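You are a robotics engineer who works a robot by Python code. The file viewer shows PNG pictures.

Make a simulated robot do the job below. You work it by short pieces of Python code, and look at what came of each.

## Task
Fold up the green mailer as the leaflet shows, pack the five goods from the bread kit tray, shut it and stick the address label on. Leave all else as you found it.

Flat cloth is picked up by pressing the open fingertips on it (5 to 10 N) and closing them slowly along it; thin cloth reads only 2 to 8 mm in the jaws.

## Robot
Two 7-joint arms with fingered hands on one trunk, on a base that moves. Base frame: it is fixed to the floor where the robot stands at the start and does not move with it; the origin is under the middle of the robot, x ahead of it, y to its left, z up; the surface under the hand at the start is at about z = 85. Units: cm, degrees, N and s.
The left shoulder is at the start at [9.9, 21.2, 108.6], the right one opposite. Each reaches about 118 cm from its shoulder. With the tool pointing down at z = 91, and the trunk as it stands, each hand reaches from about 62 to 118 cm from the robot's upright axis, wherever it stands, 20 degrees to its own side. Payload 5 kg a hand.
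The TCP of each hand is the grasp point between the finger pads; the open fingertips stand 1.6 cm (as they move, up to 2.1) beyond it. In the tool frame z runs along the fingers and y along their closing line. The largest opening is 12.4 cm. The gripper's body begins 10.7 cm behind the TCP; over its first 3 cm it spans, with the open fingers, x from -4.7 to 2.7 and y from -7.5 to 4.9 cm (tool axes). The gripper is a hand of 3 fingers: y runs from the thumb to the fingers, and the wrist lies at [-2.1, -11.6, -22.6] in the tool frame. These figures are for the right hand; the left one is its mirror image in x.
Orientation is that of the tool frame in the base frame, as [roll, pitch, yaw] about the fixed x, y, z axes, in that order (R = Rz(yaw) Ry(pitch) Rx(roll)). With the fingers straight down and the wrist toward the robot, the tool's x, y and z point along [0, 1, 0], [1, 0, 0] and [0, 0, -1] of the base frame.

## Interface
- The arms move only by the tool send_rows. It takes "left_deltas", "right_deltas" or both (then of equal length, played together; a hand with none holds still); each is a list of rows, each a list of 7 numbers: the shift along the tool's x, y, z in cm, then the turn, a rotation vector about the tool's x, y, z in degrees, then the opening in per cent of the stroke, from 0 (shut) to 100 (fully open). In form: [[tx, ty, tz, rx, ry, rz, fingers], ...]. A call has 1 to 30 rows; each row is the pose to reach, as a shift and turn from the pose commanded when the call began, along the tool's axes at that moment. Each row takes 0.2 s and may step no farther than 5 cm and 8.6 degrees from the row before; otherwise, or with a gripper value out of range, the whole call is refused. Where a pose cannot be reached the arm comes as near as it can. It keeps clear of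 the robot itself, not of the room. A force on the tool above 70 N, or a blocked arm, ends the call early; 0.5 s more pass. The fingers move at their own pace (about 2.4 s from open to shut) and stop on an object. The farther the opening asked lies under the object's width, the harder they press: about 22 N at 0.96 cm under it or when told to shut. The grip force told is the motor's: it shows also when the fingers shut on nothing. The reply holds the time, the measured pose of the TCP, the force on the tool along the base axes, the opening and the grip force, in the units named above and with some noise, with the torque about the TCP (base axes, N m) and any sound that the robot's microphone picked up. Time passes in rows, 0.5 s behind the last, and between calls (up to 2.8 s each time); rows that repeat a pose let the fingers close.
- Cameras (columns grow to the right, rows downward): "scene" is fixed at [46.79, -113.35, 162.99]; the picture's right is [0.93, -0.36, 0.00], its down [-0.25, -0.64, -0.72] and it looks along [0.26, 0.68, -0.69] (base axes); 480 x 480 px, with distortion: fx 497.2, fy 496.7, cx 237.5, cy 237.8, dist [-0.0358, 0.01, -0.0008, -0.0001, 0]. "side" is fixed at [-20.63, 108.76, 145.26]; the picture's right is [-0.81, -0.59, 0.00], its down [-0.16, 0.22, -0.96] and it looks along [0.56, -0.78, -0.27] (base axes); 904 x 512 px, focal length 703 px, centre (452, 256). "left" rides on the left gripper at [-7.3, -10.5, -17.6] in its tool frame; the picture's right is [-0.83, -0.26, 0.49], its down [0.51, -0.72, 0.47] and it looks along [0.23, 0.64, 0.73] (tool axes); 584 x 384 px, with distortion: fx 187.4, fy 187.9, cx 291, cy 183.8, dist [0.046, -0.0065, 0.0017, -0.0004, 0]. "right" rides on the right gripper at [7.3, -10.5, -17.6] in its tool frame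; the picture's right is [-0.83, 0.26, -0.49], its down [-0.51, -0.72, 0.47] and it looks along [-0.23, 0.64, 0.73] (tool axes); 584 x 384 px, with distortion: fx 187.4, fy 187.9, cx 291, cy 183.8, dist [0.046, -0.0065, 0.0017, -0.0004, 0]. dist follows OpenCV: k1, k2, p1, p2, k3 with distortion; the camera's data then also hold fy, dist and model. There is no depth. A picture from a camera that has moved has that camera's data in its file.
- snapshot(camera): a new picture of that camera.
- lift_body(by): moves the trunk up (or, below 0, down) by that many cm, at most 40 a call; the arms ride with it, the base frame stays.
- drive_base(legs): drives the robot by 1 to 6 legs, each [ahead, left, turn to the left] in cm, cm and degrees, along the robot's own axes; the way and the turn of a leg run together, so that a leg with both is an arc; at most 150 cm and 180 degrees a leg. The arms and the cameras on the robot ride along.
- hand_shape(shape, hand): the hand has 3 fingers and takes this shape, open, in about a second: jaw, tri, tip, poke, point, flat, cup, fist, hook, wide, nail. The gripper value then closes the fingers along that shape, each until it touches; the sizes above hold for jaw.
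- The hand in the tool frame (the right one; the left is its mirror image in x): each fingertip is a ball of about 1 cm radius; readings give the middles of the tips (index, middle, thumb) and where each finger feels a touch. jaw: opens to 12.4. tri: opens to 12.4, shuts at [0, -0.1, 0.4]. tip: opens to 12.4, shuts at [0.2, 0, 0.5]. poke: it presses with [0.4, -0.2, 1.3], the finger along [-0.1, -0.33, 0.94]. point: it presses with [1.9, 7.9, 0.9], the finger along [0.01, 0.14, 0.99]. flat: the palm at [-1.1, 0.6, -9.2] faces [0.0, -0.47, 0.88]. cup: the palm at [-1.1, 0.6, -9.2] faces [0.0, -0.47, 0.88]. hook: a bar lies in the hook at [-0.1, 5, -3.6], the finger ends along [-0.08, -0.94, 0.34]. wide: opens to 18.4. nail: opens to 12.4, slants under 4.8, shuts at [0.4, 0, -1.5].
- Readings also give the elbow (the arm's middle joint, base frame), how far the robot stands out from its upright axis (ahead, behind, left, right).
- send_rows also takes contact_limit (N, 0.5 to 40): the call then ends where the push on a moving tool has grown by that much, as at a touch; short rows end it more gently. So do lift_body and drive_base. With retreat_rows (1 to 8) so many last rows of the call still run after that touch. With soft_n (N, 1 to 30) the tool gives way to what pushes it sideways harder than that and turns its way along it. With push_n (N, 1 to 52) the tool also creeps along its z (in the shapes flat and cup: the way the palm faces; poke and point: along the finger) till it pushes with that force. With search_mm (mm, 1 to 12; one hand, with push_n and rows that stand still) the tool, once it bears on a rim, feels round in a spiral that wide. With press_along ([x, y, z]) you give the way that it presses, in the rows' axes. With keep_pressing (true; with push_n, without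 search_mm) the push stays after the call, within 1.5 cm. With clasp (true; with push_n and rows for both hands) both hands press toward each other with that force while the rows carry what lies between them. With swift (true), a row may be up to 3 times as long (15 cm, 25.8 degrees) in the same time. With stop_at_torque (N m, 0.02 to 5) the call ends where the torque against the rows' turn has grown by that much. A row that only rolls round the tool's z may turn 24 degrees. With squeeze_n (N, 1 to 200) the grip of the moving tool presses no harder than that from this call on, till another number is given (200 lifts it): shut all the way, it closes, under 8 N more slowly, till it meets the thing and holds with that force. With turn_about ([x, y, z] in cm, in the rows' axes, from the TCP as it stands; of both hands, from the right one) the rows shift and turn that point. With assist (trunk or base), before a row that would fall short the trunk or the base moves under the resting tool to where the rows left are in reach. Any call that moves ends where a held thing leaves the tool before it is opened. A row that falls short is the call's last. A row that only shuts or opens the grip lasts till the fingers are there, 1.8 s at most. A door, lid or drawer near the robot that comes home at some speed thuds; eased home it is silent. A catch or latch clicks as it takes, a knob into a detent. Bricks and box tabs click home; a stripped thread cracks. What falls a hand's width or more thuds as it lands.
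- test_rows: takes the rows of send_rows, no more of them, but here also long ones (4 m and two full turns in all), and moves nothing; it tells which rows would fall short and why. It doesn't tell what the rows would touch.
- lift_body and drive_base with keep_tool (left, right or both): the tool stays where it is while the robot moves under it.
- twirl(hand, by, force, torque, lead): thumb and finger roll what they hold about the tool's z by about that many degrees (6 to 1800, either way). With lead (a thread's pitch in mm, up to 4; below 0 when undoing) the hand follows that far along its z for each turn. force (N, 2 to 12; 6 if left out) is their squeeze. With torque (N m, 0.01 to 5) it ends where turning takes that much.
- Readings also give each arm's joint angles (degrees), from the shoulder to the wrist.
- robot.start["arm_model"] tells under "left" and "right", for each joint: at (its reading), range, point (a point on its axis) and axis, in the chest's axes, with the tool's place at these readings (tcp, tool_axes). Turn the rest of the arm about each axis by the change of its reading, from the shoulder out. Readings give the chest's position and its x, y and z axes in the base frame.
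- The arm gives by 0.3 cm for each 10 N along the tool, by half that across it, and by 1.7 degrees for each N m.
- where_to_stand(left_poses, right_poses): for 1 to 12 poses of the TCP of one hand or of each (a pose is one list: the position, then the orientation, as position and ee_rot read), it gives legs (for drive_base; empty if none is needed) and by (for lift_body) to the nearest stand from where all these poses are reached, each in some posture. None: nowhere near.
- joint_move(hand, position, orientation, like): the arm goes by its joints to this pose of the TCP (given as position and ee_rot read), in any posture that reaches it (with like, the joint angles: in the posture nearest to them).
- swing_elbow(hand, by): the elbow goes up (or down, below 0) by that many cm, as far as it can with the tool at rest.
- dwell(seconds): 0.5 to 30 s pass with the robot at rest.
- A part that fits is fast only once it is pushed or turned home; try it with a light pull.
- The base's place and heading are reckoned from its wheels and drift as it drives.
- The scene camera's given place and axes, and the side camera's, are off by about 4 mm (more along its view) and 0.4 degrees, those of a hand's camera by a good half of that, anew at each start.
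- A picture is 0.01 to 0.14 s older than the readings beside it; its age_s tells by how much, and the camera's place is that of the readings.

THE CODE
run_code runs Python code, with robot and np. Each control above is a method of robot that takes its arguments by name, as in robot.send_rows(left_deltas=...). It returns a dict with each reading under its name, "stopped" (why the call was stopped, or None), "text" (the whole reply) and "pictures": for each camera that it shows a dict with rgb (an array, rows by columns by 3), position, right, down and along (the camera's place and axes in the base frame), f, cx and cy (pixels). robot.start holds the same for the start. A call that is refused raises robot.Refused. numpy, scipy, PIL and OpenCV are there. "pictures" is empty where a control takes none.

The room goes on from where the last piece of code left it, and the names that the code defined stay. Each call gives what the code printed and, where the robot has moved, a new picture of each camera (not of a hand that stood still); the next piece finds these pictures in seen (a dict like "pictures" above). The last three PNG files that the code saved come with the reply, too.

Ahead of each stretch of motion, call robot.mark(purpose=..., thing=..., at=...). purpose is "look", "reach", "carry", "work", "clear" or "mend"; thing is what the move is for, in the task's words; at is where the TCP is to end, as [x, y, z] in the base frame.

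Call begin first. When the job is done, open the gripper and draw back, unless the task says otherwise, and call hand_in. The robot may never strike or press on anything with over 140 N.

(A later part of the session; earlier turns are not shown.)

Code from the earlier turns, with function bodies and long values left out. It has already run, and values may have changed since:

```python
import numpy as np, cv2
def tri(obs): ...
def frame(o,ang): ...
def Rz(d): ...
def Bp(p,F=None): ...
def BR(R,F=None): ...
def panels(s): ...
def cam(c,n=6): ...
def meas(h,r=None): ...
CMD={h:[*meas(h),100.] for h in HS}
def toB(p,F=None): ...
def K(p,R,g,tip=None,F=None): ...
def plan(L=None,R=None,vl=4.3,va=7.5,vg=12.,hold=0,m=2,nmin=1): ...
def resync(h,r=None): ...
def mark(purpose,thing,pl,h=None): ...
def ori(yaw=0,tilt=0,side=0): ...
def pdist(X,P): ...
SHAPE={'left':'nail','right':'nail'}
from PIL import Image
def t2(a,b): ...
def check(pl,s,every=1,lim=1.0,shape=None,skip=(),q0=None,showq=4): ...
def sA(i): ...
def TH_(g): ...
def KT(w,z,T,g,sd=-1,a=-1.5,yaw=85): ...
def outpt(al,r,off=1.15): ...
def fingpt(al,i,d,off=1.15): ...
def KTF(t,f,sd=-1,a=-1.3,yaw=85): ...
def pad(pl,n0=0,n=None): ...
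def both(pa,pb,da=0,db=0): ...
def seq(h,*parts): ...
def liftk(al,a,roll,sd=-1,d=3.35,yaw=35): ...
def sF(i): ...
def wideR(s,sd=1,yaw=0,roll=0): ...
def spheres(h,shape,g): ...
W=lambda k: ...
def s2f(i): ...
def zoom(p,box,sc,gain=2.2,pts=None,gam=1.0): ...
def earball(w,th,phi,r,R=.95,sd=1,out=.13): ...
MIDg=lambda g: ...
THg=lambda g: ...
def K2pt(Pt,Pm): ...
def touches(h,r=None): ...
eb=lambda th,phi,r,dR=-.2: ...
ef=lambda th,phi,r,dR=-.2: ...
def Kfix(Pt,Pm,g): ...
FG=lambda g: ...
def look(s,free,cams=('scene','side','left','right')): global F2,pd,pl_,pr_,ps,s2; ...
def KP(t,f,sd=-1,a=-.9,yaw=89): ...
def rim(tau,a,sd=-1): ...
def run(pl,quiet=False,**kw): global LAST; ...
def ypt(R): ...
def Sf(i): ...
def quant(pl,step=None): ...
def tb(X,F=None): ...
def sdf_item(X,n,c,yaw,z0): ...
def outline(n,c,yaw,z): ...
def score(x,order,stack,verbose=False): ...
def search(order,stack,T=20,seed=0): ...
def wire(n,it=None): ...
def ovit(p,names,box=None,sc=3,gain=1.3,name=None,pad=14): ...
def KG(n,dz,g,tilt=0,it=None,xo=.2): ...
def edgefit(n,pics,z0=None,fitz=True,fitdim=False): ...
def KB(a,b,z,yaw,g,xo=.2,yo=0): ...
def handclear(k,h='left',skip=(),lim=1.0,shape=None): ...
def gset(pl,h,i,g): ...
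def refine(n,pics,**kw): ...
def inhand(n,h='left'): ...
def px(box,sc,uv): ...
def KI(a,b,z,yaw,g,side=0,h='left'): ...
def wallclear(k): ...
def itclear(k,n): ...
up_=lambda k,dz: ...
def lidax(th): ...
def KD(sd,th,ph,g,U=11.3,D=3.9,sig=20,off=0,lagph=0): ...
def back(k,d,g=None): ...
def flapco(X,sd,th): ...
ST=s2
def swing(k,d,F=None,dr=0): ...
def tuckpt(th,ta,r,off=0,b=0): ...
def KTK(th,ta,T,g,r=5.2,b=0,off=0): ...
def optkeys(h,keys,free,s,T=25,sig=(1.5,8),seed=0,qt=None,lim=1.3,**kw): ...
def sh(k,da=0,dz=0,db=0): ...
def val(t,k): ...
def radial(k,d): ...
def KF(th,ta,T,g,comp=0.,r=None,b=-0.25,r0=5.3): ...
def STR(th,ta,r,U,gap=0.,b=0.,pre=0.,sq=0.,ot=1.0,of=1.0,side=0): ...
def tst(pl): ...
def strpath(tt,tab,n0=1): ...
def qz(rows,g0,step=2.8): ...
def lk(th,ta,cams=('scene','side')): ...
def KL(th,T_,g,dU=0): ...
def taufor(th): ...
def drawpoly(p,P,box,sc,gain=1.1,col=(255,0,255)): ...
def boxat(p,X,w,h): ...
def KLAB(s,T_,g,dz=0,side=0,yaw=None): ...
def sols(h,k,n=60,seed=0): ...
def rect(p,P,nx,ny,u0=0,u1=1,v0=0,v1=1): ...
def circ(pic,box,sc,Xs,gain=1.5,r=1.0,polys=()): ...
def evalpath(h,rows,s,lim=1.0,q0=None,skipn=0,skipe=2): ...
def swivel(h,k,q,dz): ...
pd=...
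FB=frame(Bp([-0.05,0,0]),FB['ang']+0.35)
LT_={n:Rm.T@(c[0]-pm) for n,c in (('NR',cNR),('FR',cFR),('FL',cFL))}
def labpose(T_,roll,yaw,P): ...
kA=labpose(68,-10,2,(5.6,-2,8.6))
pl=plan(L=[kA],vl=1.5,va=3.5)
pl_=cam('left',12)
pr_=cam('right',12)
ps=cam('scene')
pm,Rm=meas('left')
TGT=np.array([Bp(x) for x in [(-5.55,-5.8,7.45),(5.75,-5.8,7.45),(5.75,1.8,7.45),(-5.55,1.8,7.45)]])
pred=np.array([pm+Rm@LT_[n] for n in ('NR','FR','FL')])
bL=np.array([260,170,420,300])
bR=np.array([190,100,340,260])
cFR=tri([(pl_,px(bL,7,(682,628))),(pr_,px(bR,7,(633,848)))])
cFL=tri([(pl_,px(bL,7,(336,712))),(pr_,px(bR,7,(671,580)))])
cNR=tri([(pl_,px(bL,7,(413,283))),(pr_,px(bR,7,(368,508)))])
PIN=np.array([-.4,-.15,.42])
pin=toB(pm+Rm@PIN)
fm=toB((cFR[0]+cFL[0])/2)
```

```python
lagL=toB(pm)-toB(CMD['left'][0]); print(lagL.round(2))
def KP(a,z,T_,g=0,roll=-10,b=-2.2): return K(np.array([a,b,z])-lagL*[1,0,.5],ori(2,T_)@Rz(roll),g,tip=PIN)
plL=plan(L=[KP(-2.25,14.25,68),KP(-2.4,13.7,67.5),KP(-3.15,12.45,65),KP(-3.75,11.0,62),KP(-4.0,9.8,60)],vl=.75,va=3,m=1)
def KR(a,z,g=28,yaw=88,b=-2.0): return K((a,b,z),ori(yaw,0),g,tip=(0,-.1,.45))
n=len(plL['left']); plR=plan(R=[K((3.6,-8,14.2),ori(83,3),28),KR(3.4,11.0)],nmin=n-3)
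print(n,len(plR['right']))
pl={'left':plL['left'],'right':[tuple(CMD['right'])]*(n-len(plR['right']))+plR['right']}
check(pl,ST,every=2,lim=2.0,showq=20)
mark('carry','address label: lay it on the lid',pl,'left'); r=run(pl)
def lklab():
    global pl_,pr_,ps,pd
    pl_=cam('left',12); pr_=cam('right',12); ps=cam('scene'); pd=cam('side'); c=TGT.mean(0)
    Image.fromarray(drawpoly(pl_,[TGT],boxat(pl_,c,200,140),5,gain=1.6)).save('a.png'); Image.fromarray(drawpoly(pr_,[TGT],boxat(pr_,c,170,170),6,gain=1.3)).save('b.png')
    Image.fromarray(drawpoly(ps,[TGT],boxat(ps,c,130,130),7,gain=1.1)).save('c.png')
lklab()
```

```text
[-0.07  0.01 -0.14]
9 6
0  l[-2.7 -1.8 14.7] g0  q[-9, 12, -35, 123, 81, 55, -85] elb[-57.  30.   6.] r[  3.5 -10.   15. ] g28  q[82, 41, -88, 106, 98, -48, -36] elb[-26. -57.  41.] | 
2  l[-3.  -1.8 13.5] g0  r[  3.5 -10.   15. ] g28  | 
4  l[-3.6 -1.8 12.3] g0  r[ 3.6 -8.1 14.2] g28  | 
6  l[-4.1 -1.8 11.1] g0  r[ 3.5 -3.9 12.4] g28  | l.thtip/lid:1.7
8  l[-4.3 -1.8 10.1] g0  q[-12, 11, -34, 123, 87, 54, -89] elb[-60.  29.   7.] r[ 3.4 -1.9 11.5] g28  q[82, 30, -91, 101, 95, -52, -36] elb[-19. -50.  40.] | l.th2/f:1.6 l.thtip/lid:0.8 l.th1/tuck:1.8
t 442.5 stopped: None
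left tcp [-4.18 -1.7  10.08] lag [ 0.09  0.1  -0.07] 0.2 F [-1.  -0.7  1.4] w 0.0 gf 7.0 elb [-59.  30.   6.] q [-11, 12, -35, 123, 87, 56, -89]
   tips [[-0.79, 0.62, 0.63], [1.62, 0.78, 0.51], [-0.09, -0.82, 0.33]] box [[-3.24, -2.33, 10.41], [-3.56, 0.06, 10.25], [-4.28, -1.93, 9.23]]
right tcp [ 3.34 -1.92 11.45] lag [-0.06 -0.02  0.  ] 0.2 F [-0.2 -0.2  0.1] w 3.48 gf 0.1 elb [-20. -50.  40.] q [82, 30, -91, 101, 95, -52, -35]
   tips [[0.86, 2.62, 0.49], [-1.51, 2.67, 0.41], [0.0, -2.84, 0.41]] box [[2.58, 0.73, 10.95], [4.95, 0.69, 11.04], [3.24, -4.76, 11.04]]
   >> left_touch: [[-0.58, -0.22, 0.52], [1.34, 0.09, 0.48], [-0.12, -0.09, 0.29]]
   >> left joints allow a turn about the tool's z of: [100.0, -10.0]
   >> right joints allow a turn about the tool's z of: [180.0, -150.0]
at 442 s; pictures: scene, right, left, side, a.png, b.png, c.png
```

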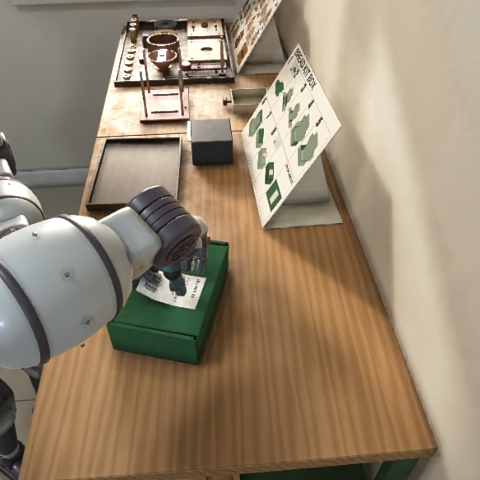

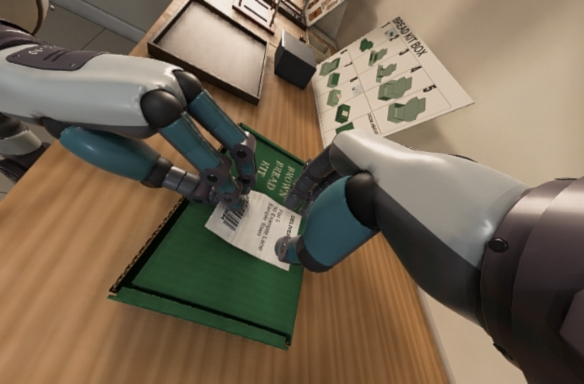

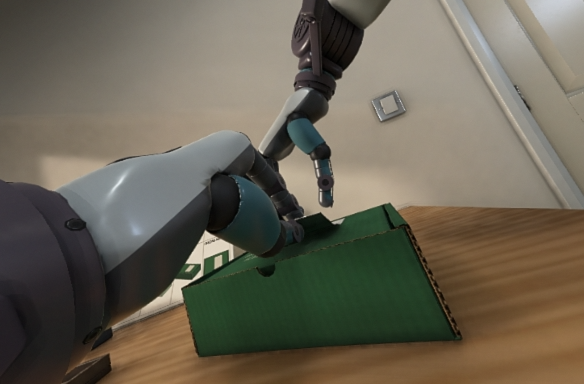

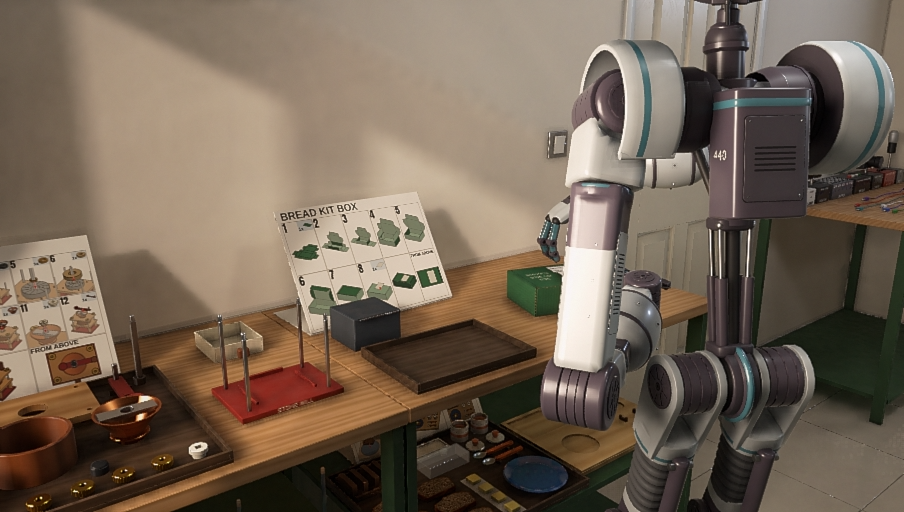

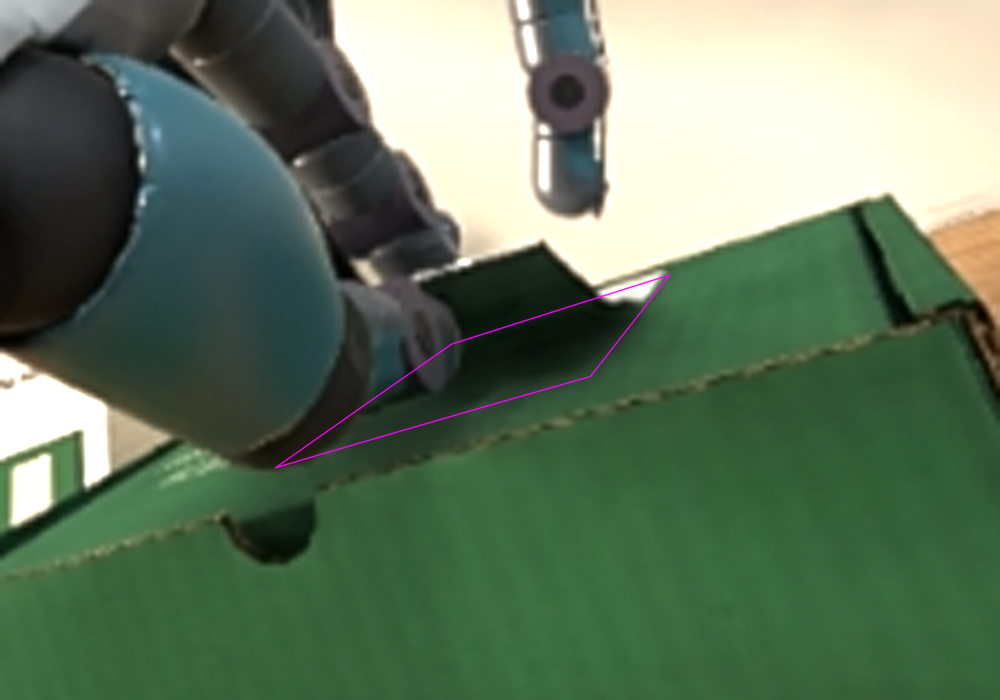

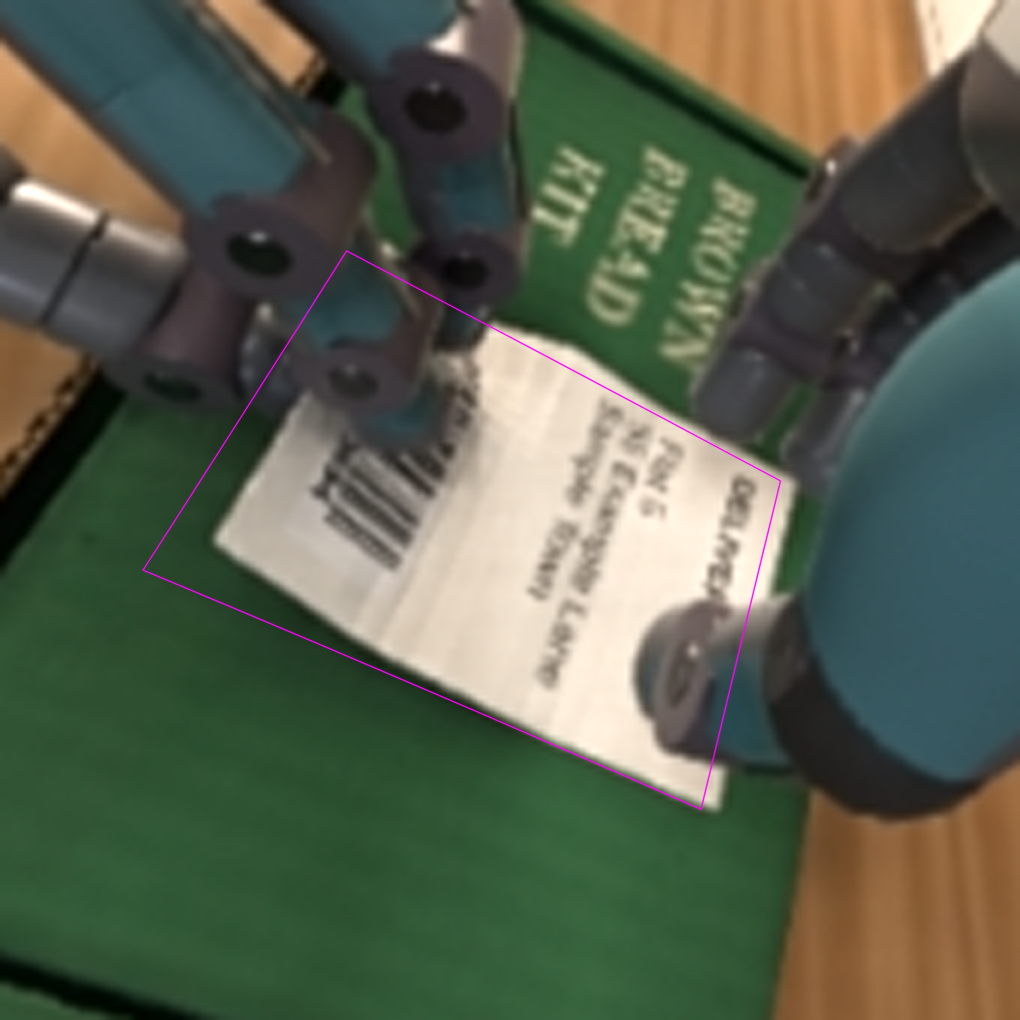

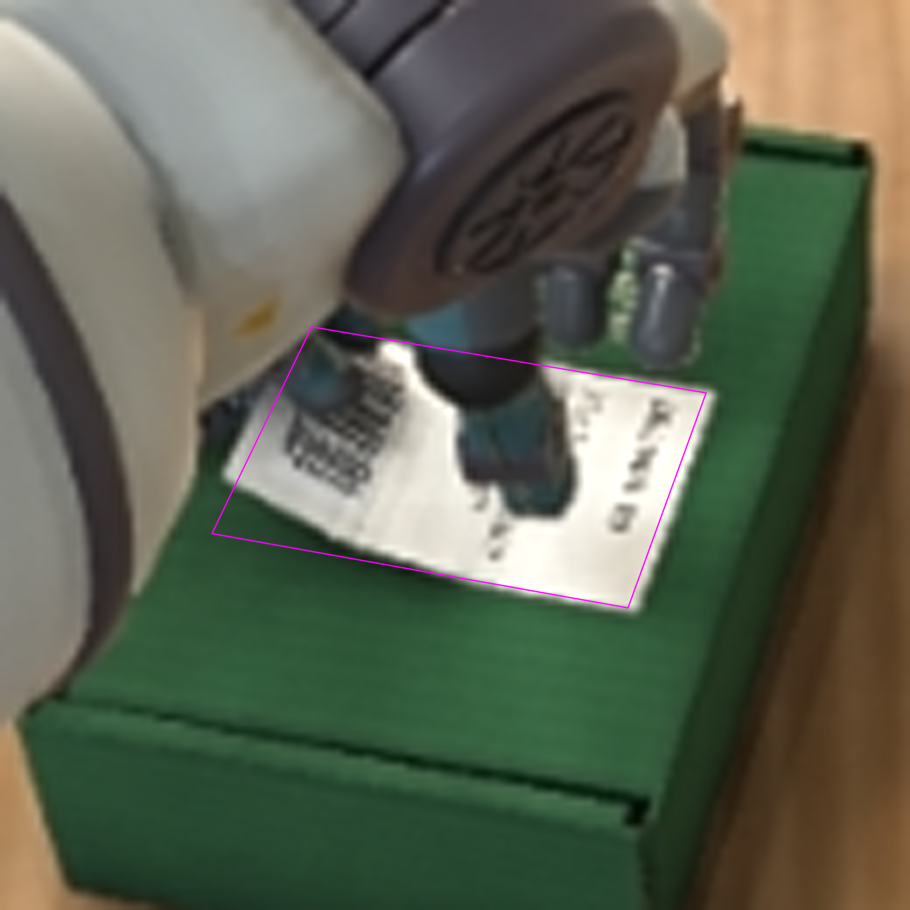

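```python
pl={'right':[KR(3.45,z) for z in (10.4,9.6,9.0,8.7,8.5,8.35,8.2,8.05,7.9)]}
mark('work','address label: press its far end on',pl); r=run(pl,contact_limit=7); touches('right')
# plan the left hand's release and its stop before the front wall
FW=panels(ST)['f']
def clr(k,h='left'):
    nn,X,rr=spheres(h,SHAPE[h],k[2]); Xb=(k[0]+X@k[1].T-FB['o'])@FB['R']; d=pdist(Xb,FW)-rr-.1; i=d.argmin(); return nn[i],Xb[i].round(1),round(d[i],2)
for T_ in (60,64):
  for a in (-10.6,-10.2):
    k=K((a,-3.0,5.0),ori(0,T_)@Rz(-3),7); print(T_,a,clr(k)); check({'left':[k]},ST,lim=1)
```

```text
t 444.6 stopped: stopped in row 7 (right hand): the force on the tool changed by as much as was asked; the commanded pose now lies on the row's line, as far along as the tool got
left tcp [-4.23 -1.7  10.09] lag [ 0.05  0.09 -0.06] 0.1 F [-0.3  0.1  0.4] w 0.0 gf 7.3 elb [-59.  30.   7.] q [-11, 12, -35, 123, 87, 56, -89]
   tips [[-0.79, 0.62, 0.63], [1.62, 0.78, 0.51], [-0.04, -0.98, 0.31]] box [[-3.28, -2.34, 10.42], [-3.6, 0.05, 10.26], [-4.43, -1.92, 9.11]]
right tcp [ 3.51 -2.04  9.15] lag [0. 0. 0.] 0.0 F [-0.1 -0.3  1.9] w 3.52 gf 0.0 elb [-19. -50.  39.] q [81, 29, -92, 100, 94, -50, -37]
   tips [[0.86, 2.62, 0.49], [-1.51, 2.67, 0.41], [0.0, -2.84, 0.41]] box [[2.74, 0.61, 8.65], [5.11, 0.57, 8.74], [3.41, -4.88, 8.74]]
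   >> left_touch: [[-0.76, -0.24, 0.43], [1.28, 0.06, 0.48], [-0.19, -0.03, 0.31]]
   >> right_touch: [-, -, [0.49, -3.23, 1.64]]
   >> right joints allow a turn about the tool's z of: [180.0, -150.0]
   >> stopped in row 7 (right hand): the force on the tool changed by as much as was asked; the commanded pose now lies on the row's line, as far along as the tool got
th ball [ 3.41 -4.88  8.74] touch-ball [-0.5  -0.37 -1.23]
meanF None
60 -10.6 ('idxtip', array([-9.4, -3.8,  6.2]), np.float64(0.42))
0  l[-10.6  -3.    5. ] g7  q[-16, 17, -40, 120, 79, 56, -84] elb[-62.  34.   9.] | l.idxtip/f:0.4 l.idxtip/tuck:0.7
60 -10.2 ('idxtip', array([-9. , -3.8,  6.2]), np.float64(0.02))
0  l[-10.2  -3.    5. ] g7  q[-15, 17, -40, 120, 79, 56, -84] elb[-62.  34.   9.] | l.idxtip/f:-0.0 l.idxtip/lid:0.7 l.idxtip/tuck:0.3
64 -10.6 ('idxtip', array([-9.5, -3.8,  6.3]), np.float64(0.51))
0  l[-10.6  -3.    5. ] g7  q[-15, 17, -41, 118, 73, 58, -79] elb[-61.  35.   9.] | l.idxtip/f:0.5 l.idxtip/tuck:0.8
64 -10.2 ('idxtip', array([-9.1, -3.8,  6.3]), np.float64(0.11))
0  l[-10.2  -3.    5. ] g7  q[-15, 17, -40, 118, 74, 57, -79] elb[-61.  35.   9.] | l.idxtip/f:0.1 l.idxtip/lid:0.7 l.idxtip/tuck:0.4
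at 445 s; pictures: scene, right, side
```

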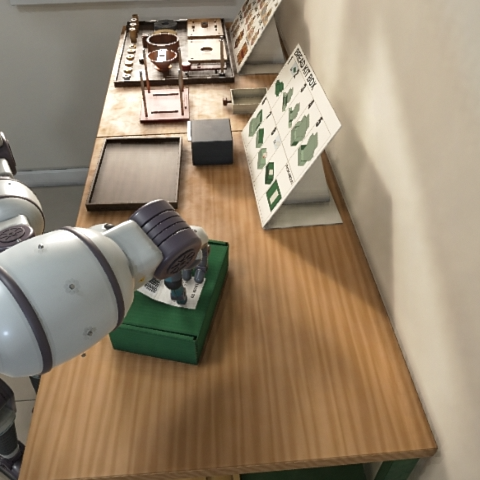

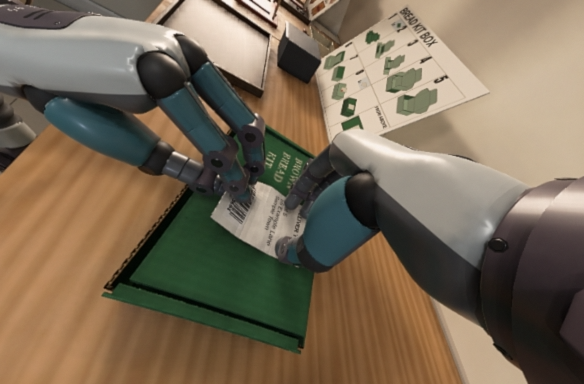

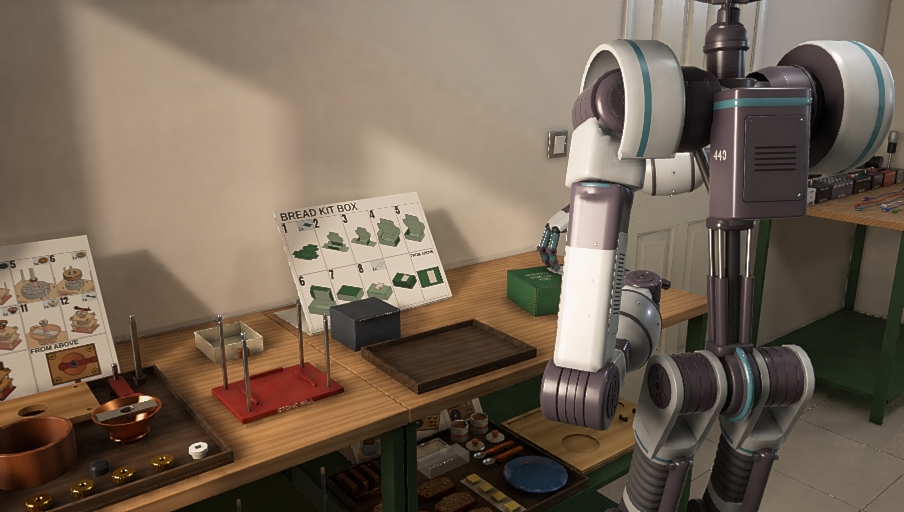

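```python
p,R,g=CMD['right']; R2=BR(ori(88,-1.5)); pl={'right':[(p,R2,g)]*4}
r=run(pl,push_n=8,keep_pressing=True); touches('right')
kL=tuple(CMD['left']); y=kL[1][:,1]
k1=(kL[0]+y*.3,kL[1],7.); k2=(kL[0]+y*.62,kL[1],7.)
kstop=K((-10.45,-2.6,5.0),ori(0,60)@Rz(-3),7)
rowsL=[k1,k2,k2]; sv=list(CMD['left']); CMD['left']=list(k2)
rowsL+=plan(L=[sh(k2,da=-3.2,dz=-.15),K((-10.9,-2.2,9.3),ori(1,60)@Rz(-6),7),K((-11.2,-2.5,6.5),ori(0,60)@Rz(-3),7),kstop],vl=1.5)['left']; CMD['left']=sv
pl={'left':rowsL}; check(pl,ST,every=1,lim=.6,showq=20)
```

```text
t 445.6 stopped: None
left tcp [-4.21 -1.76 10.04] lag [ 0.06  0.03 -0.11] 0.1 F [-0.4 -0.4  1.7] w 0.0 gf 7.0 elb [-59.  30.   7.] q [-11, 12, -35, 123, 87, 56, -89]
   tips [[-0.79, 0.62, 0.63], [1.62, 0.78, 0.51], [-0.04, -0.98, 0.31]] box [[-3.27, -2.4, 10.37], [-3.59, -0.01, 10.21], [-4.41, -1.98, 9.06]]
right tcp [ 3.52 -2.    9.11] lag [-0.01  0.02  0.26] 0.0 F [-0.6  1.4  8.6] w 3.55 gf 0.1 elb [-20. -49.  39.] q [81, 29, -92, 99, 94, -51, -36]
   tips [[0.86, 2.62, 0.49], [-1.46, 2.69, 0.39], [0.0, -2.84, 0.41]] box [[2.75, 0.64, 8.59], [5.07, 0.63, 8.69], [3.41, -4.84, 8.73]]
   >> left_mean force: [0.41, -0.8, 0.69]
   >> left_touch: [[-0.75, -0.18, 0.52], [1.28, 0.03, 0.5], [-0.2, -0.07, 0.28]]
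   >> right_mean force: [-0.07, 1.09, 7.51]
   >> right_still pressing with: 8
   >> right_touch: [[1.29, 2.77, 1.64], [-2.0, 2.35, 1.55], [0.54, -3.21, 1.61]]
   >> right joints allow a turn about the tool's z of: [180.0, -150.0]
idx ball [2.75 0.64 8.59] touch-ball [-0.42  0.15 -1.15]
mid ball [5.07 0.63 8.69] touch-ball [ 0.53 -0.37 -1.16]
th ball [ 3.41 -4.84  8.73] touch-ball [-0.55 -0.36 -1.2 ]
meanF [-0.65  0.87  7.51]
0  l[-4.1 -1.7 10.4] g7  q[-11, 12, -35, 123, 88, 55, -90] elb[-59.  30.   7.] | l.thtip/lid:0.5
1  l[-4.  -1.7 10.7] g7  | 
2  l[-4.  -1.7 10.7] g7  | 
3  l[-4.5 -1.7 10.7] g7  | 
4  l[-5.4 -1.7 10.6] g7  | 
5  l[-6.9 -1.7 10.5] g7  | l.thtip/f:0.6
6  l[-8.4 -1.7 10.4] g7  | 
7  l[-9.8 -1.9 10. ] g7  | 
8  l[-10.9  -2.2   9.2] g7  | 
9  l[-11.1  -2.4   7.7] g7  | 
10  l[-11.2  -2.5   6.3] g7  | 
11  l[-10.7  -2.6   5.4] g7  | l.idxtip/f:0.5
12  l[-10.4  -2.6   5. ] g7  q[-15, 17, -40, 120, 80, 56, -84] elb[-62.  35.   9.] | l.idxtip/f:0.2 l.idxtip/tuck:0.6
at 446 s; pictures: scene, side
```

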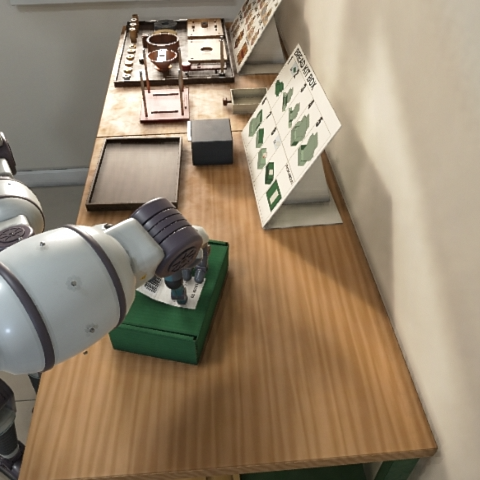

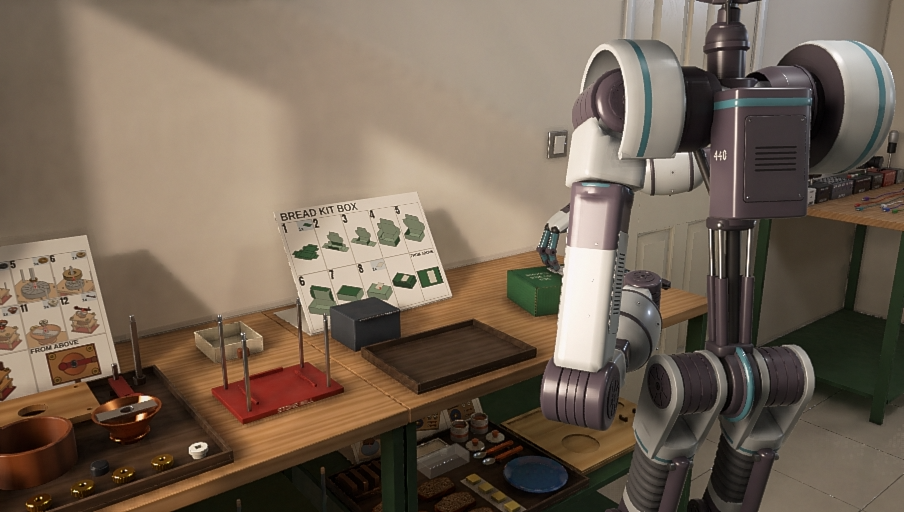

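```python
rowsL[-1]=sh(rowsL[-1],da=-.15); rowsL[-2]=sh(rowsL[-2],da=-.15); pl={'left':rowsL}
mark('clear','address label',pl); r=run(pl); touches('left'); lklab()
```

```text
t 448.6 stopped: None
left tcp [-10.69  -2.48   4.93] lag [-0.09  0.12 -0.07] 0.5 F [-4.5  1.1  0.8] w 1.33 gf 0.1 elb [-60.  36.   9.] q [-14, 19, -42, 120, 80, 58, -84]
   tips [[-0.76, 1.52, 0.49], [1.69, 1.62, 0.49], [-0.04, -1.69, 0.27]] box [[-9.48, -3.15, 6.04], [-9.51, -0.7, 6.0], [-11.3, -2.62, 3.34]]
right tcp [ 3.39 -2.    9.15] lag [-0.14  0.02  0.3 ] 0.2 F [ 1.3 -0.7  6.2] w 3.47 gf 0.1 elb [-19. -49.  39.] q [81, 29, -92, 99, 93, -51, -36]
   tips [[0.84, 2.7, 0.48], [-1.53, 2.68, 0.53], [0.0, -2.84, 0.41]] box [[2.65, 0.73, 8.64], [5.02, 0.61, 8.59], [3.27, -4.84, 8.77]]
   >> left_touch: [[-1.39, 1.4, 1.61], [0.92, 2.28, 1.2], -]
   >> right_still pressing with: 8
   >> right_touch: [[1.37, 2.8, 1.58], [-1.96, 2.36, 1.61], -]
   >> left joints allow a turn about the tool's z of: [90.0, 0.0]
idx ball [-9.48 -3.15  6.04] touch-ball [ 0.93 -0.63 -0.63]
mid ball [-9.51 -0.7   6.  ] touch-ball [ 0.97 -0.73  0.25]
meanF None
at 449 s; pictures: scene, left, side, a.png, b.png, c.png
```

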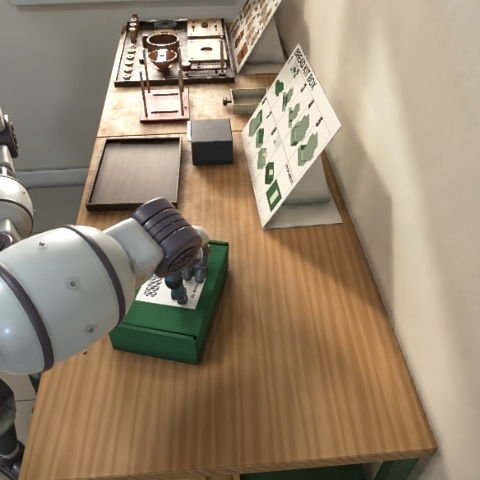

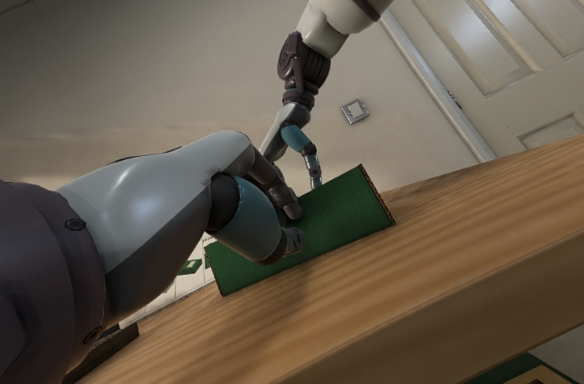

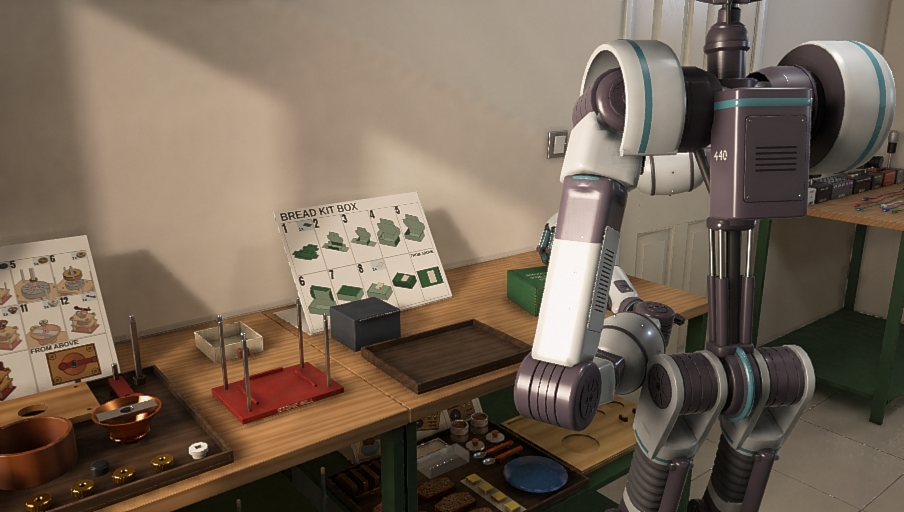

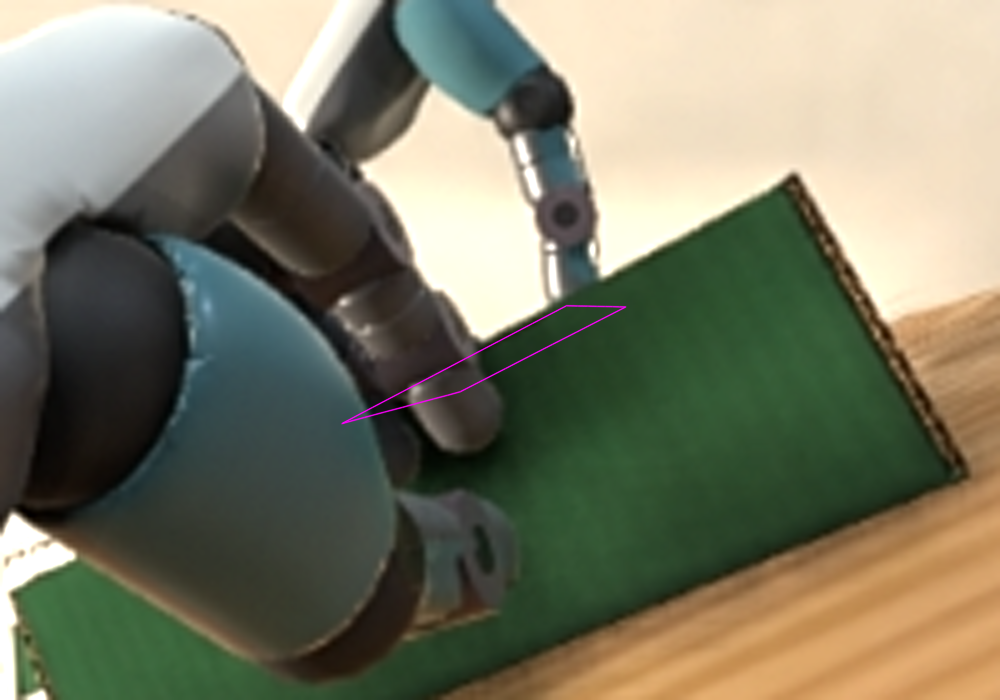

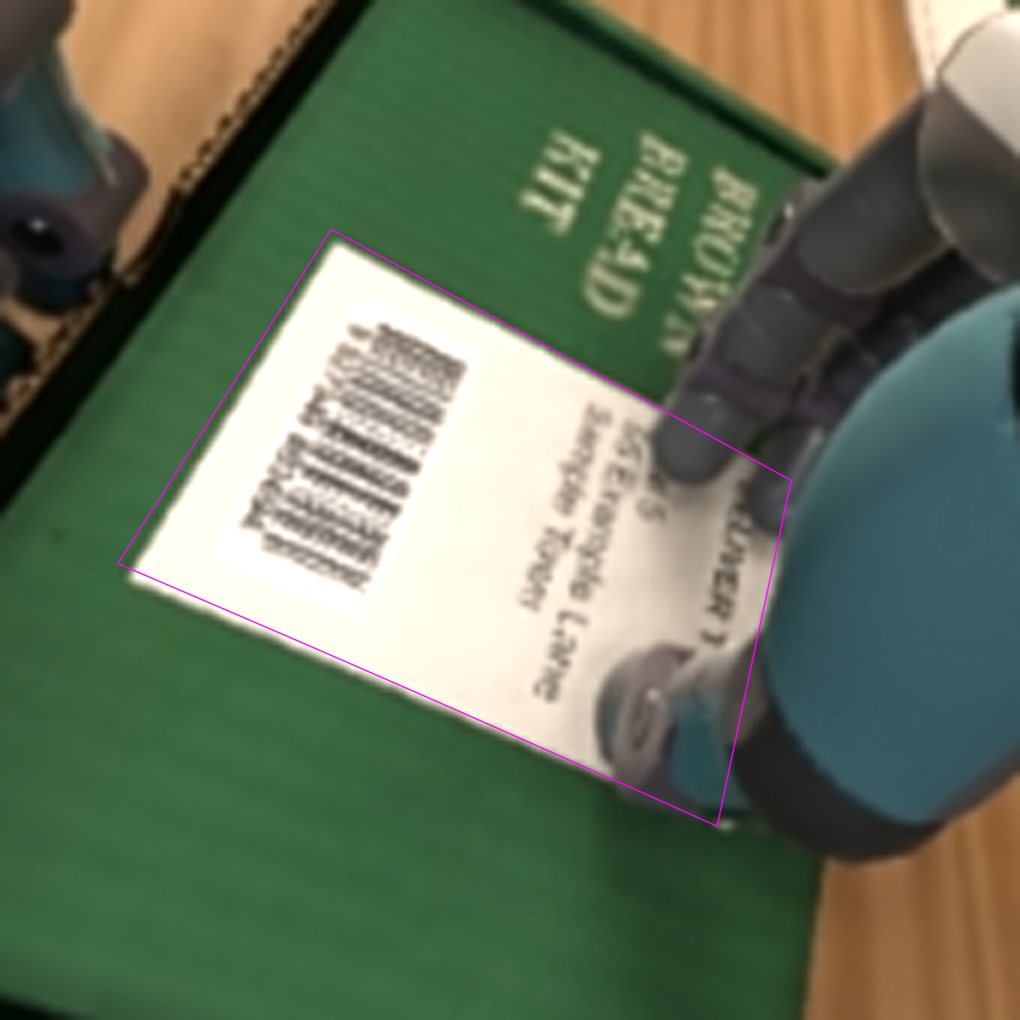

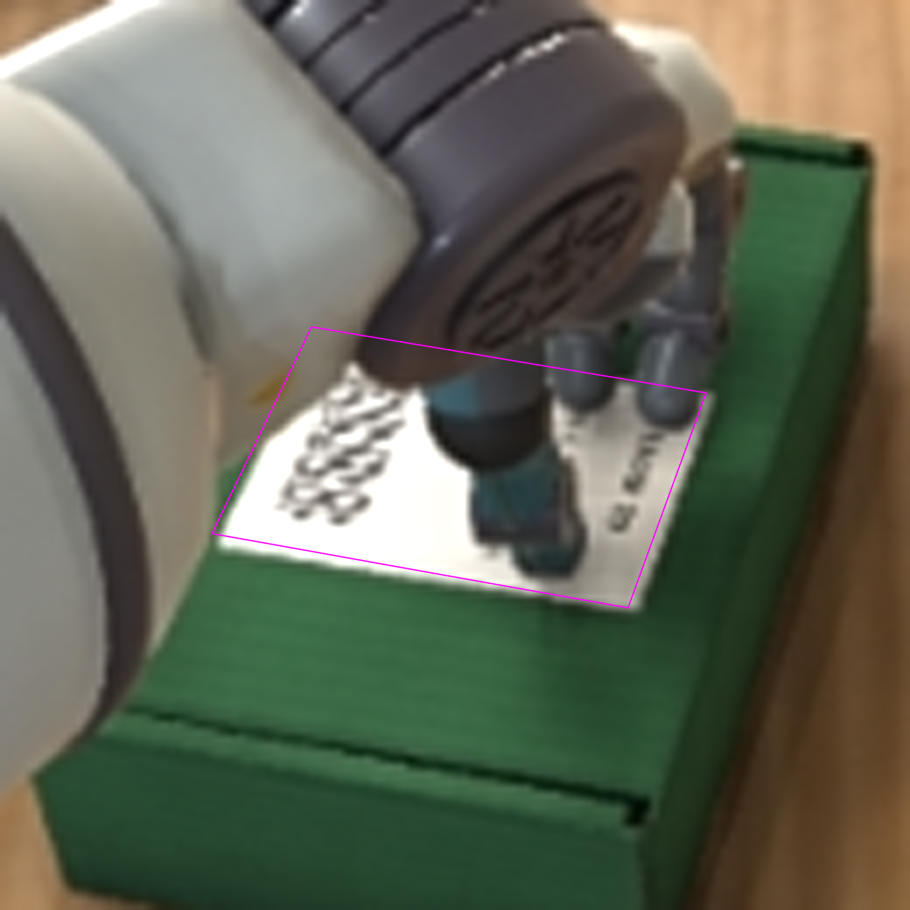

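```python
resync('right'); p,R,g=CMD['right']; z0=toB(p)[2]; print(toB(p).round(2))
R2=BR(ori(88,-0.3)); pl={'right':[(p+FB['R']@[-d,-.1*min(1,d),0],R2,g) for d in (.2,.6,1.1,1.5)]}
mark('work','address label: smooth it down',pl); r=run(pl,push_n=8,keep_pressing=True); touches('right'); lklab()
```

```text
[ 3.37 -1.99  8.96]
t 449.9 stopped: None
left tcp [-10.71  -2.48   4.91] lag [-0.11  0.12 -0.09] 0.4 F [-4.3  1.8  0.4] w 1.32 gf 0.1 elb [-60.  36.   9.] q [-14, 19, -42, 120, 80, 58, -84]
   tips [[-0.85, 1.61, 0.58], [1.69, 1.62, 0.49], [-0.04, -1.69, 0.27]] box [[-9.38, -3.24, 6.05], [-9.53, -0.7, 5.98], [-11.32, -2.62, 3.32]]
right tcp [ 1.9  -1.96  9.06] lag [0.04 0.02 0.27] 0.0 F [2.6 1.2 9. ] w 3.36 gf 0.1 elb [-20. -50.  39.] q [81, 30, -92, 102, 92, -50, -35]
   tips [[0.84, 2.7, 0.48], [-1.56, 2.73, 0.46], [0.0, -2.84, 0.41]] box [[1.14, 0.75, 8.55], [3.54, 0.72, 8.59], [1.83, -4.81, 8.67]]
   >> left_touch: [[-1.37, 1.55, 1.61], [1.02, 2.39, 1.16], -]
   >> right_still pressing with: 8
   >> right_touch: [-, [-1.47, 2.37, 1.48], -]
   >> right joints allow a turn about the tool's z of: [180.0, -160.0]
mid ball [3.54 0.72 8.59] touch-ball [-0.09 -0.37 -1.02]
meanF None
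at 450 s; pictures: scene, right, side, a.png, b.png, c.png
```

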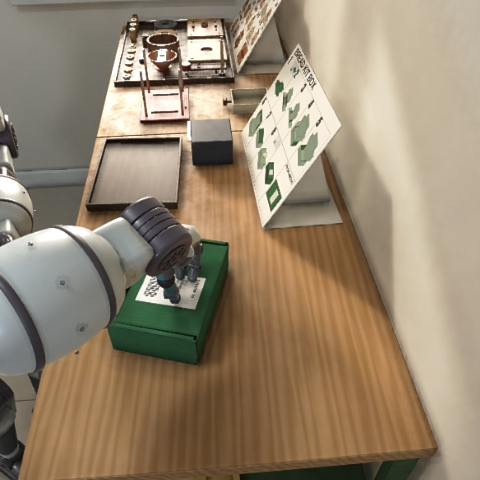

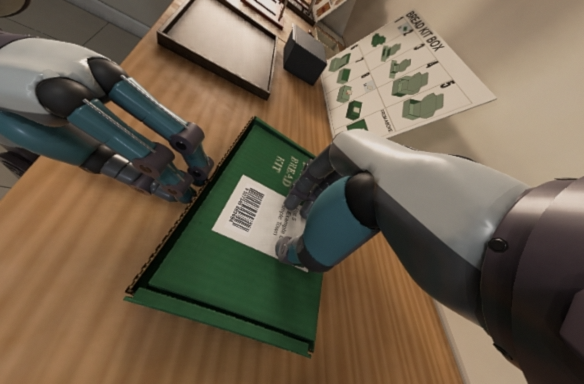

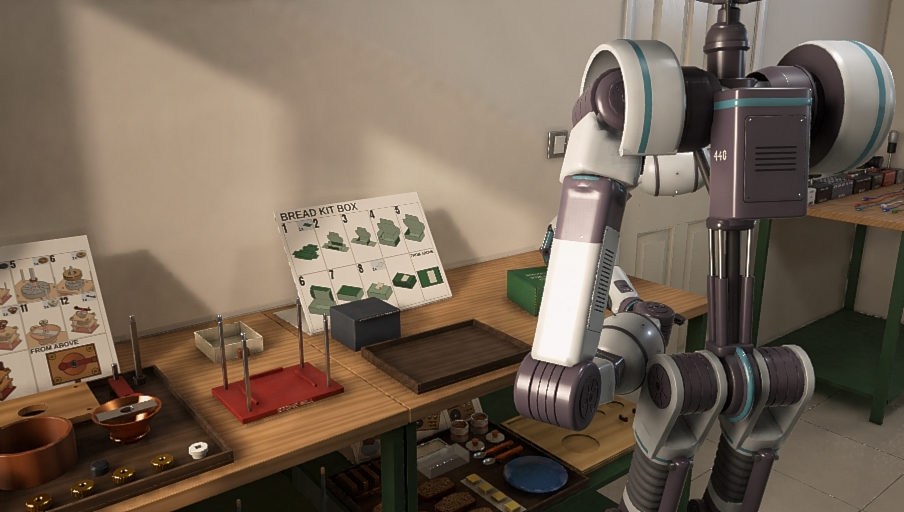

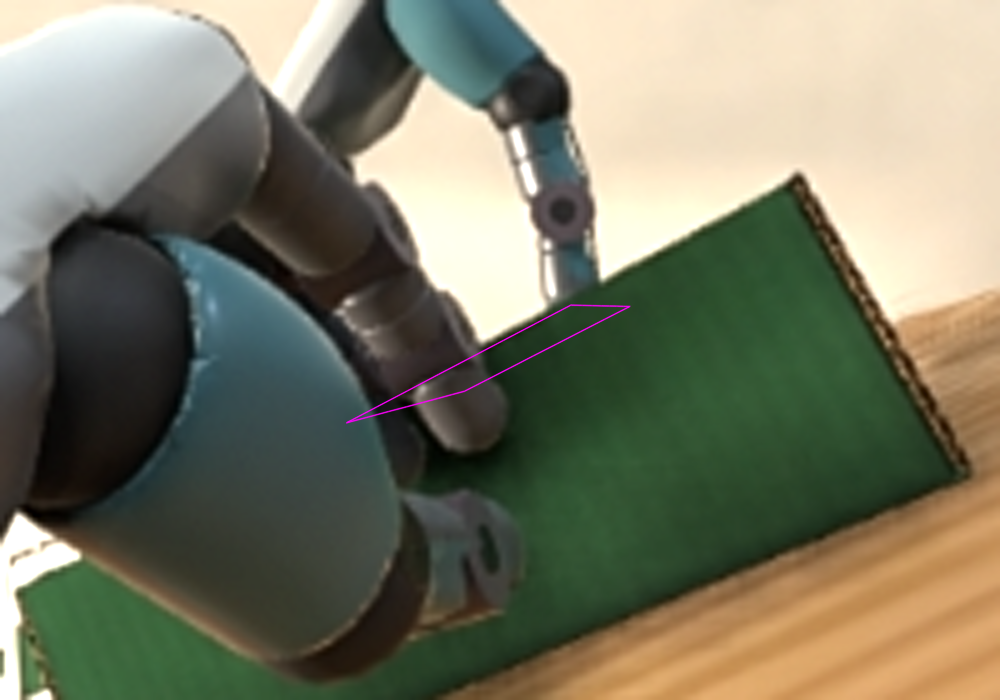

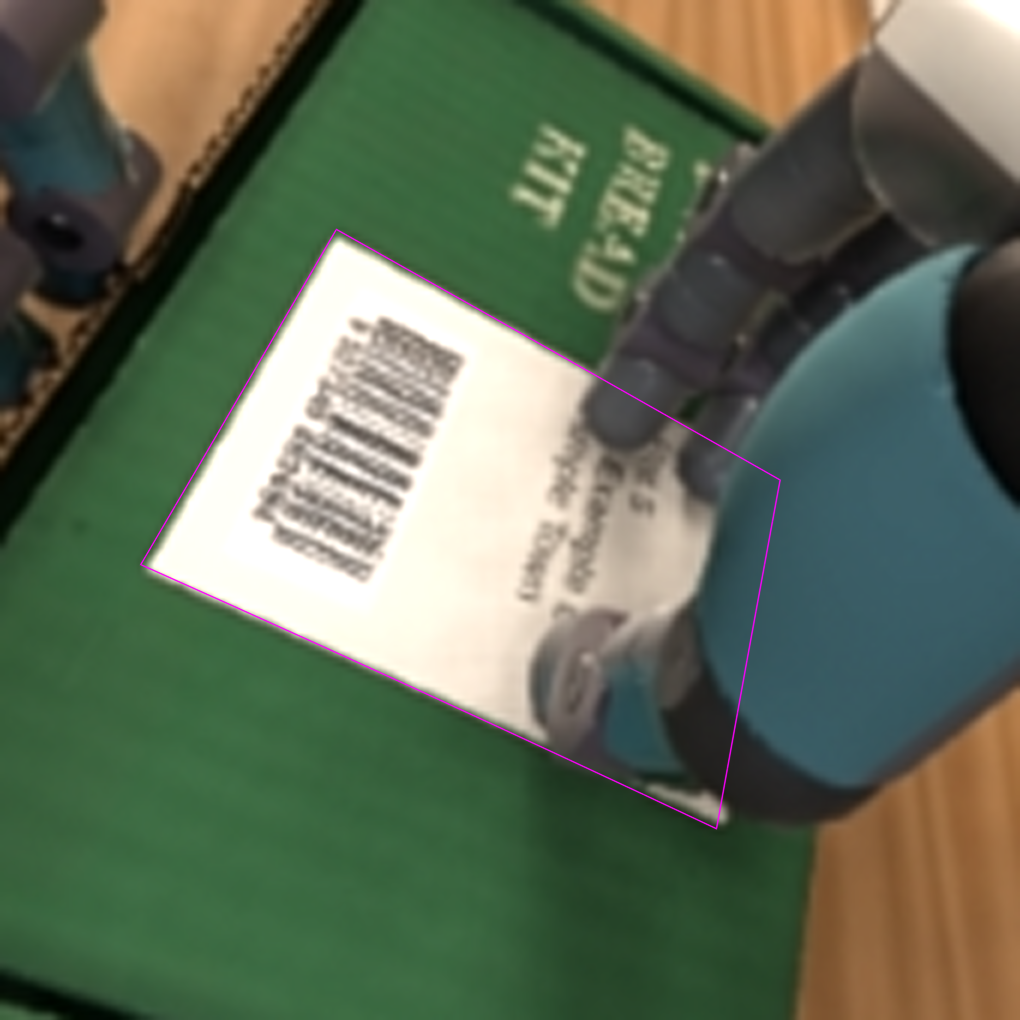

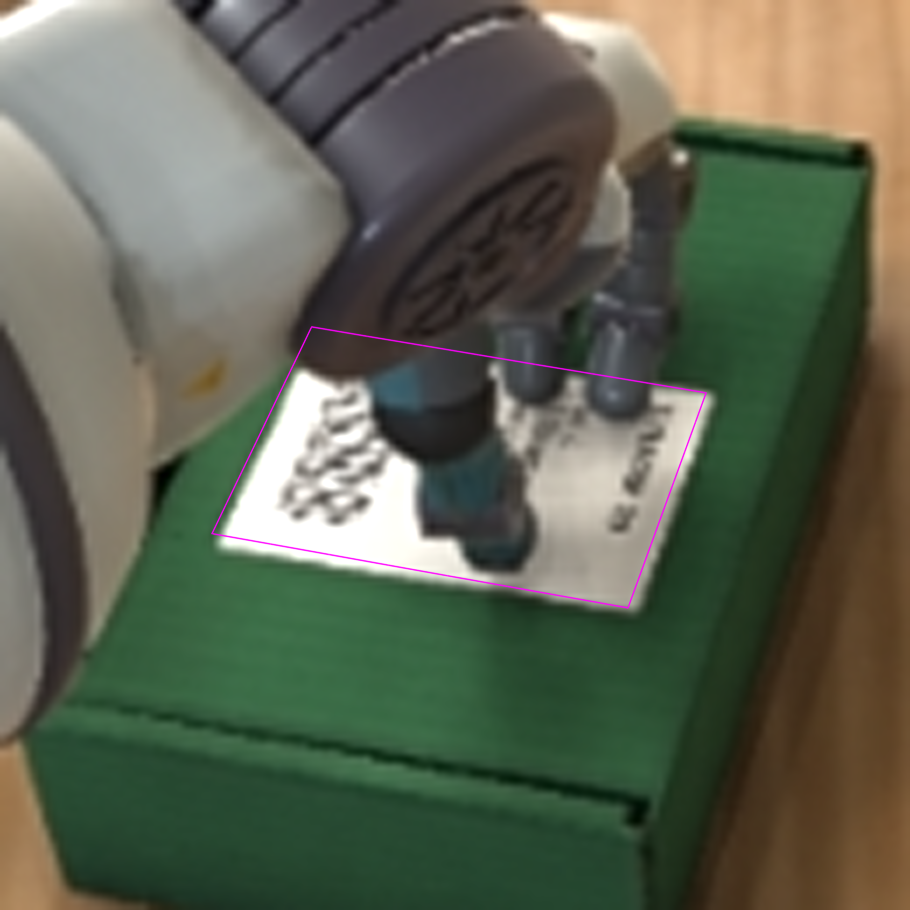

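```python
resync('right'); p,R,g=CMD['right']; z0=toB(p)[2]; print(toB(p).round(2))
def KW(a,b): 
    side=3*(a+0.25)/3.65; return K((a,b,z0+0.05+0.02*max(0,side)),ori(88,-2.5,side),g)
wp=[(1.3,-2),(0.3,-2),(-0.9,-2),(-2.1,-2),(-3.1,-2),(-3.8,-2.2),(-3.9,-3.2),(-3.8,-4.3),(-3.1,-4.7),(-1.9,-4.7),(-0.6,-4.7),(0.7,-4.7),(1.9,-4.7),(2.9,-4.7),(3.4,-5.1),(3.5,-6.1),(3.4,-7.1),(2.8,-7.4),(1.7,-7.4),(0.4,-7.4),(-0.9,-7.4),(-2.1,-7.4),(-3.1,-7.4),(-3.7,-7.4),(-3.9,-7.4)]
pl={'right':[KW(*w) for w in wp]}; check(pl,ST,every=4,lim=1.5,showq=24,skip=('lid',))
mark('work','address label: smooth it down',pl); r=run(pl,push_n=8); touches('right'); lklab()
```

```text
[ 1.87 -1.98  8.79]
0  r[ 1.3 -2.   8.9] g28  q[81, 29, -93, 101, 92, -52, -33] elb[-20. -50.  39.] | 
4  r[-3.1 -2.   8.8] g28  | 
8  r[-3.1 -4.7  8.8] g28  | 
12  r[ 1.9 -4.7  8.9] g28  | 
16  r[ 3.4 -7.1  8.9] g28  | r.thtip/dr:0.8 r.thtip/tr:0.9 r.thtip/ir:0.9
20  r[-0.9 -7.4  8.8] g28  | r.thtip/dr:0.6 r.thtip/sr:1.2 r.thtip/tr:0.7 r.thtip/ir:0.7
24  r[-3.9 -7.4  8.8] g28  q[81, 39, -95, 113, 85, -48, -31] elb[-25. -56.  40.] | r.thtip/fr:1.3 r.thtip/dr:0.6 r.thtip/sr:1.2 r.thtip/tr:0.7 r.thtip/ir:0.7 l.idxtip/r.idxtip:3.3
t 455.4 stopped: None
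left tcp [-10.59  -2.41   4.92] lag [ 0.01  0.19 -0.08] 0.2 F [ 0.1 -0.4 -0.3] w 1.37 gf 0.1 elb [-60.  36.   9.] q [-14, 19, -42, 120, 80, 58, -84]
   tips [[-0.87, 1.6, 0.5], [1.69, 1.62, 0.49], [-0.04, -1.69, 0.27]] box [[-9.34, -3.18, 6.09], [-9.41, -0.63, 5.99], [-11.21, -2.54, 3.33]]
right tcp [-3.77 -7.52  9.  ] lag [0.05 0.02 0.18] 0.0 F [3.3 0.7 6. ] w 3.52 gf 0.2 elb [-25. -56.  38.] q [78, 39, -92, 113, 85, -52, -31]
   tips [[0.81, 2.65, 0.5], [-1.65, 2.76, 0.37], [0.0, -2.84, 0.41]] box [[-4.47, -4.87, 8.35], [-2.02, -4.83, 8.57], [-3.85, -10.37, 8.72]]
   >> right_touch: [[1.05, 2.72, 1.6], -, -]
   >> right joints allow a turn about the tool's z of: [120.0, -170.0]
idx ball [-4.47 -4.87  8.35] touch-ball [-0.19  0.03 -1.11]
meanF None
at 455 s; pictures: scene, right, side, a.png, b.png, c.png
```

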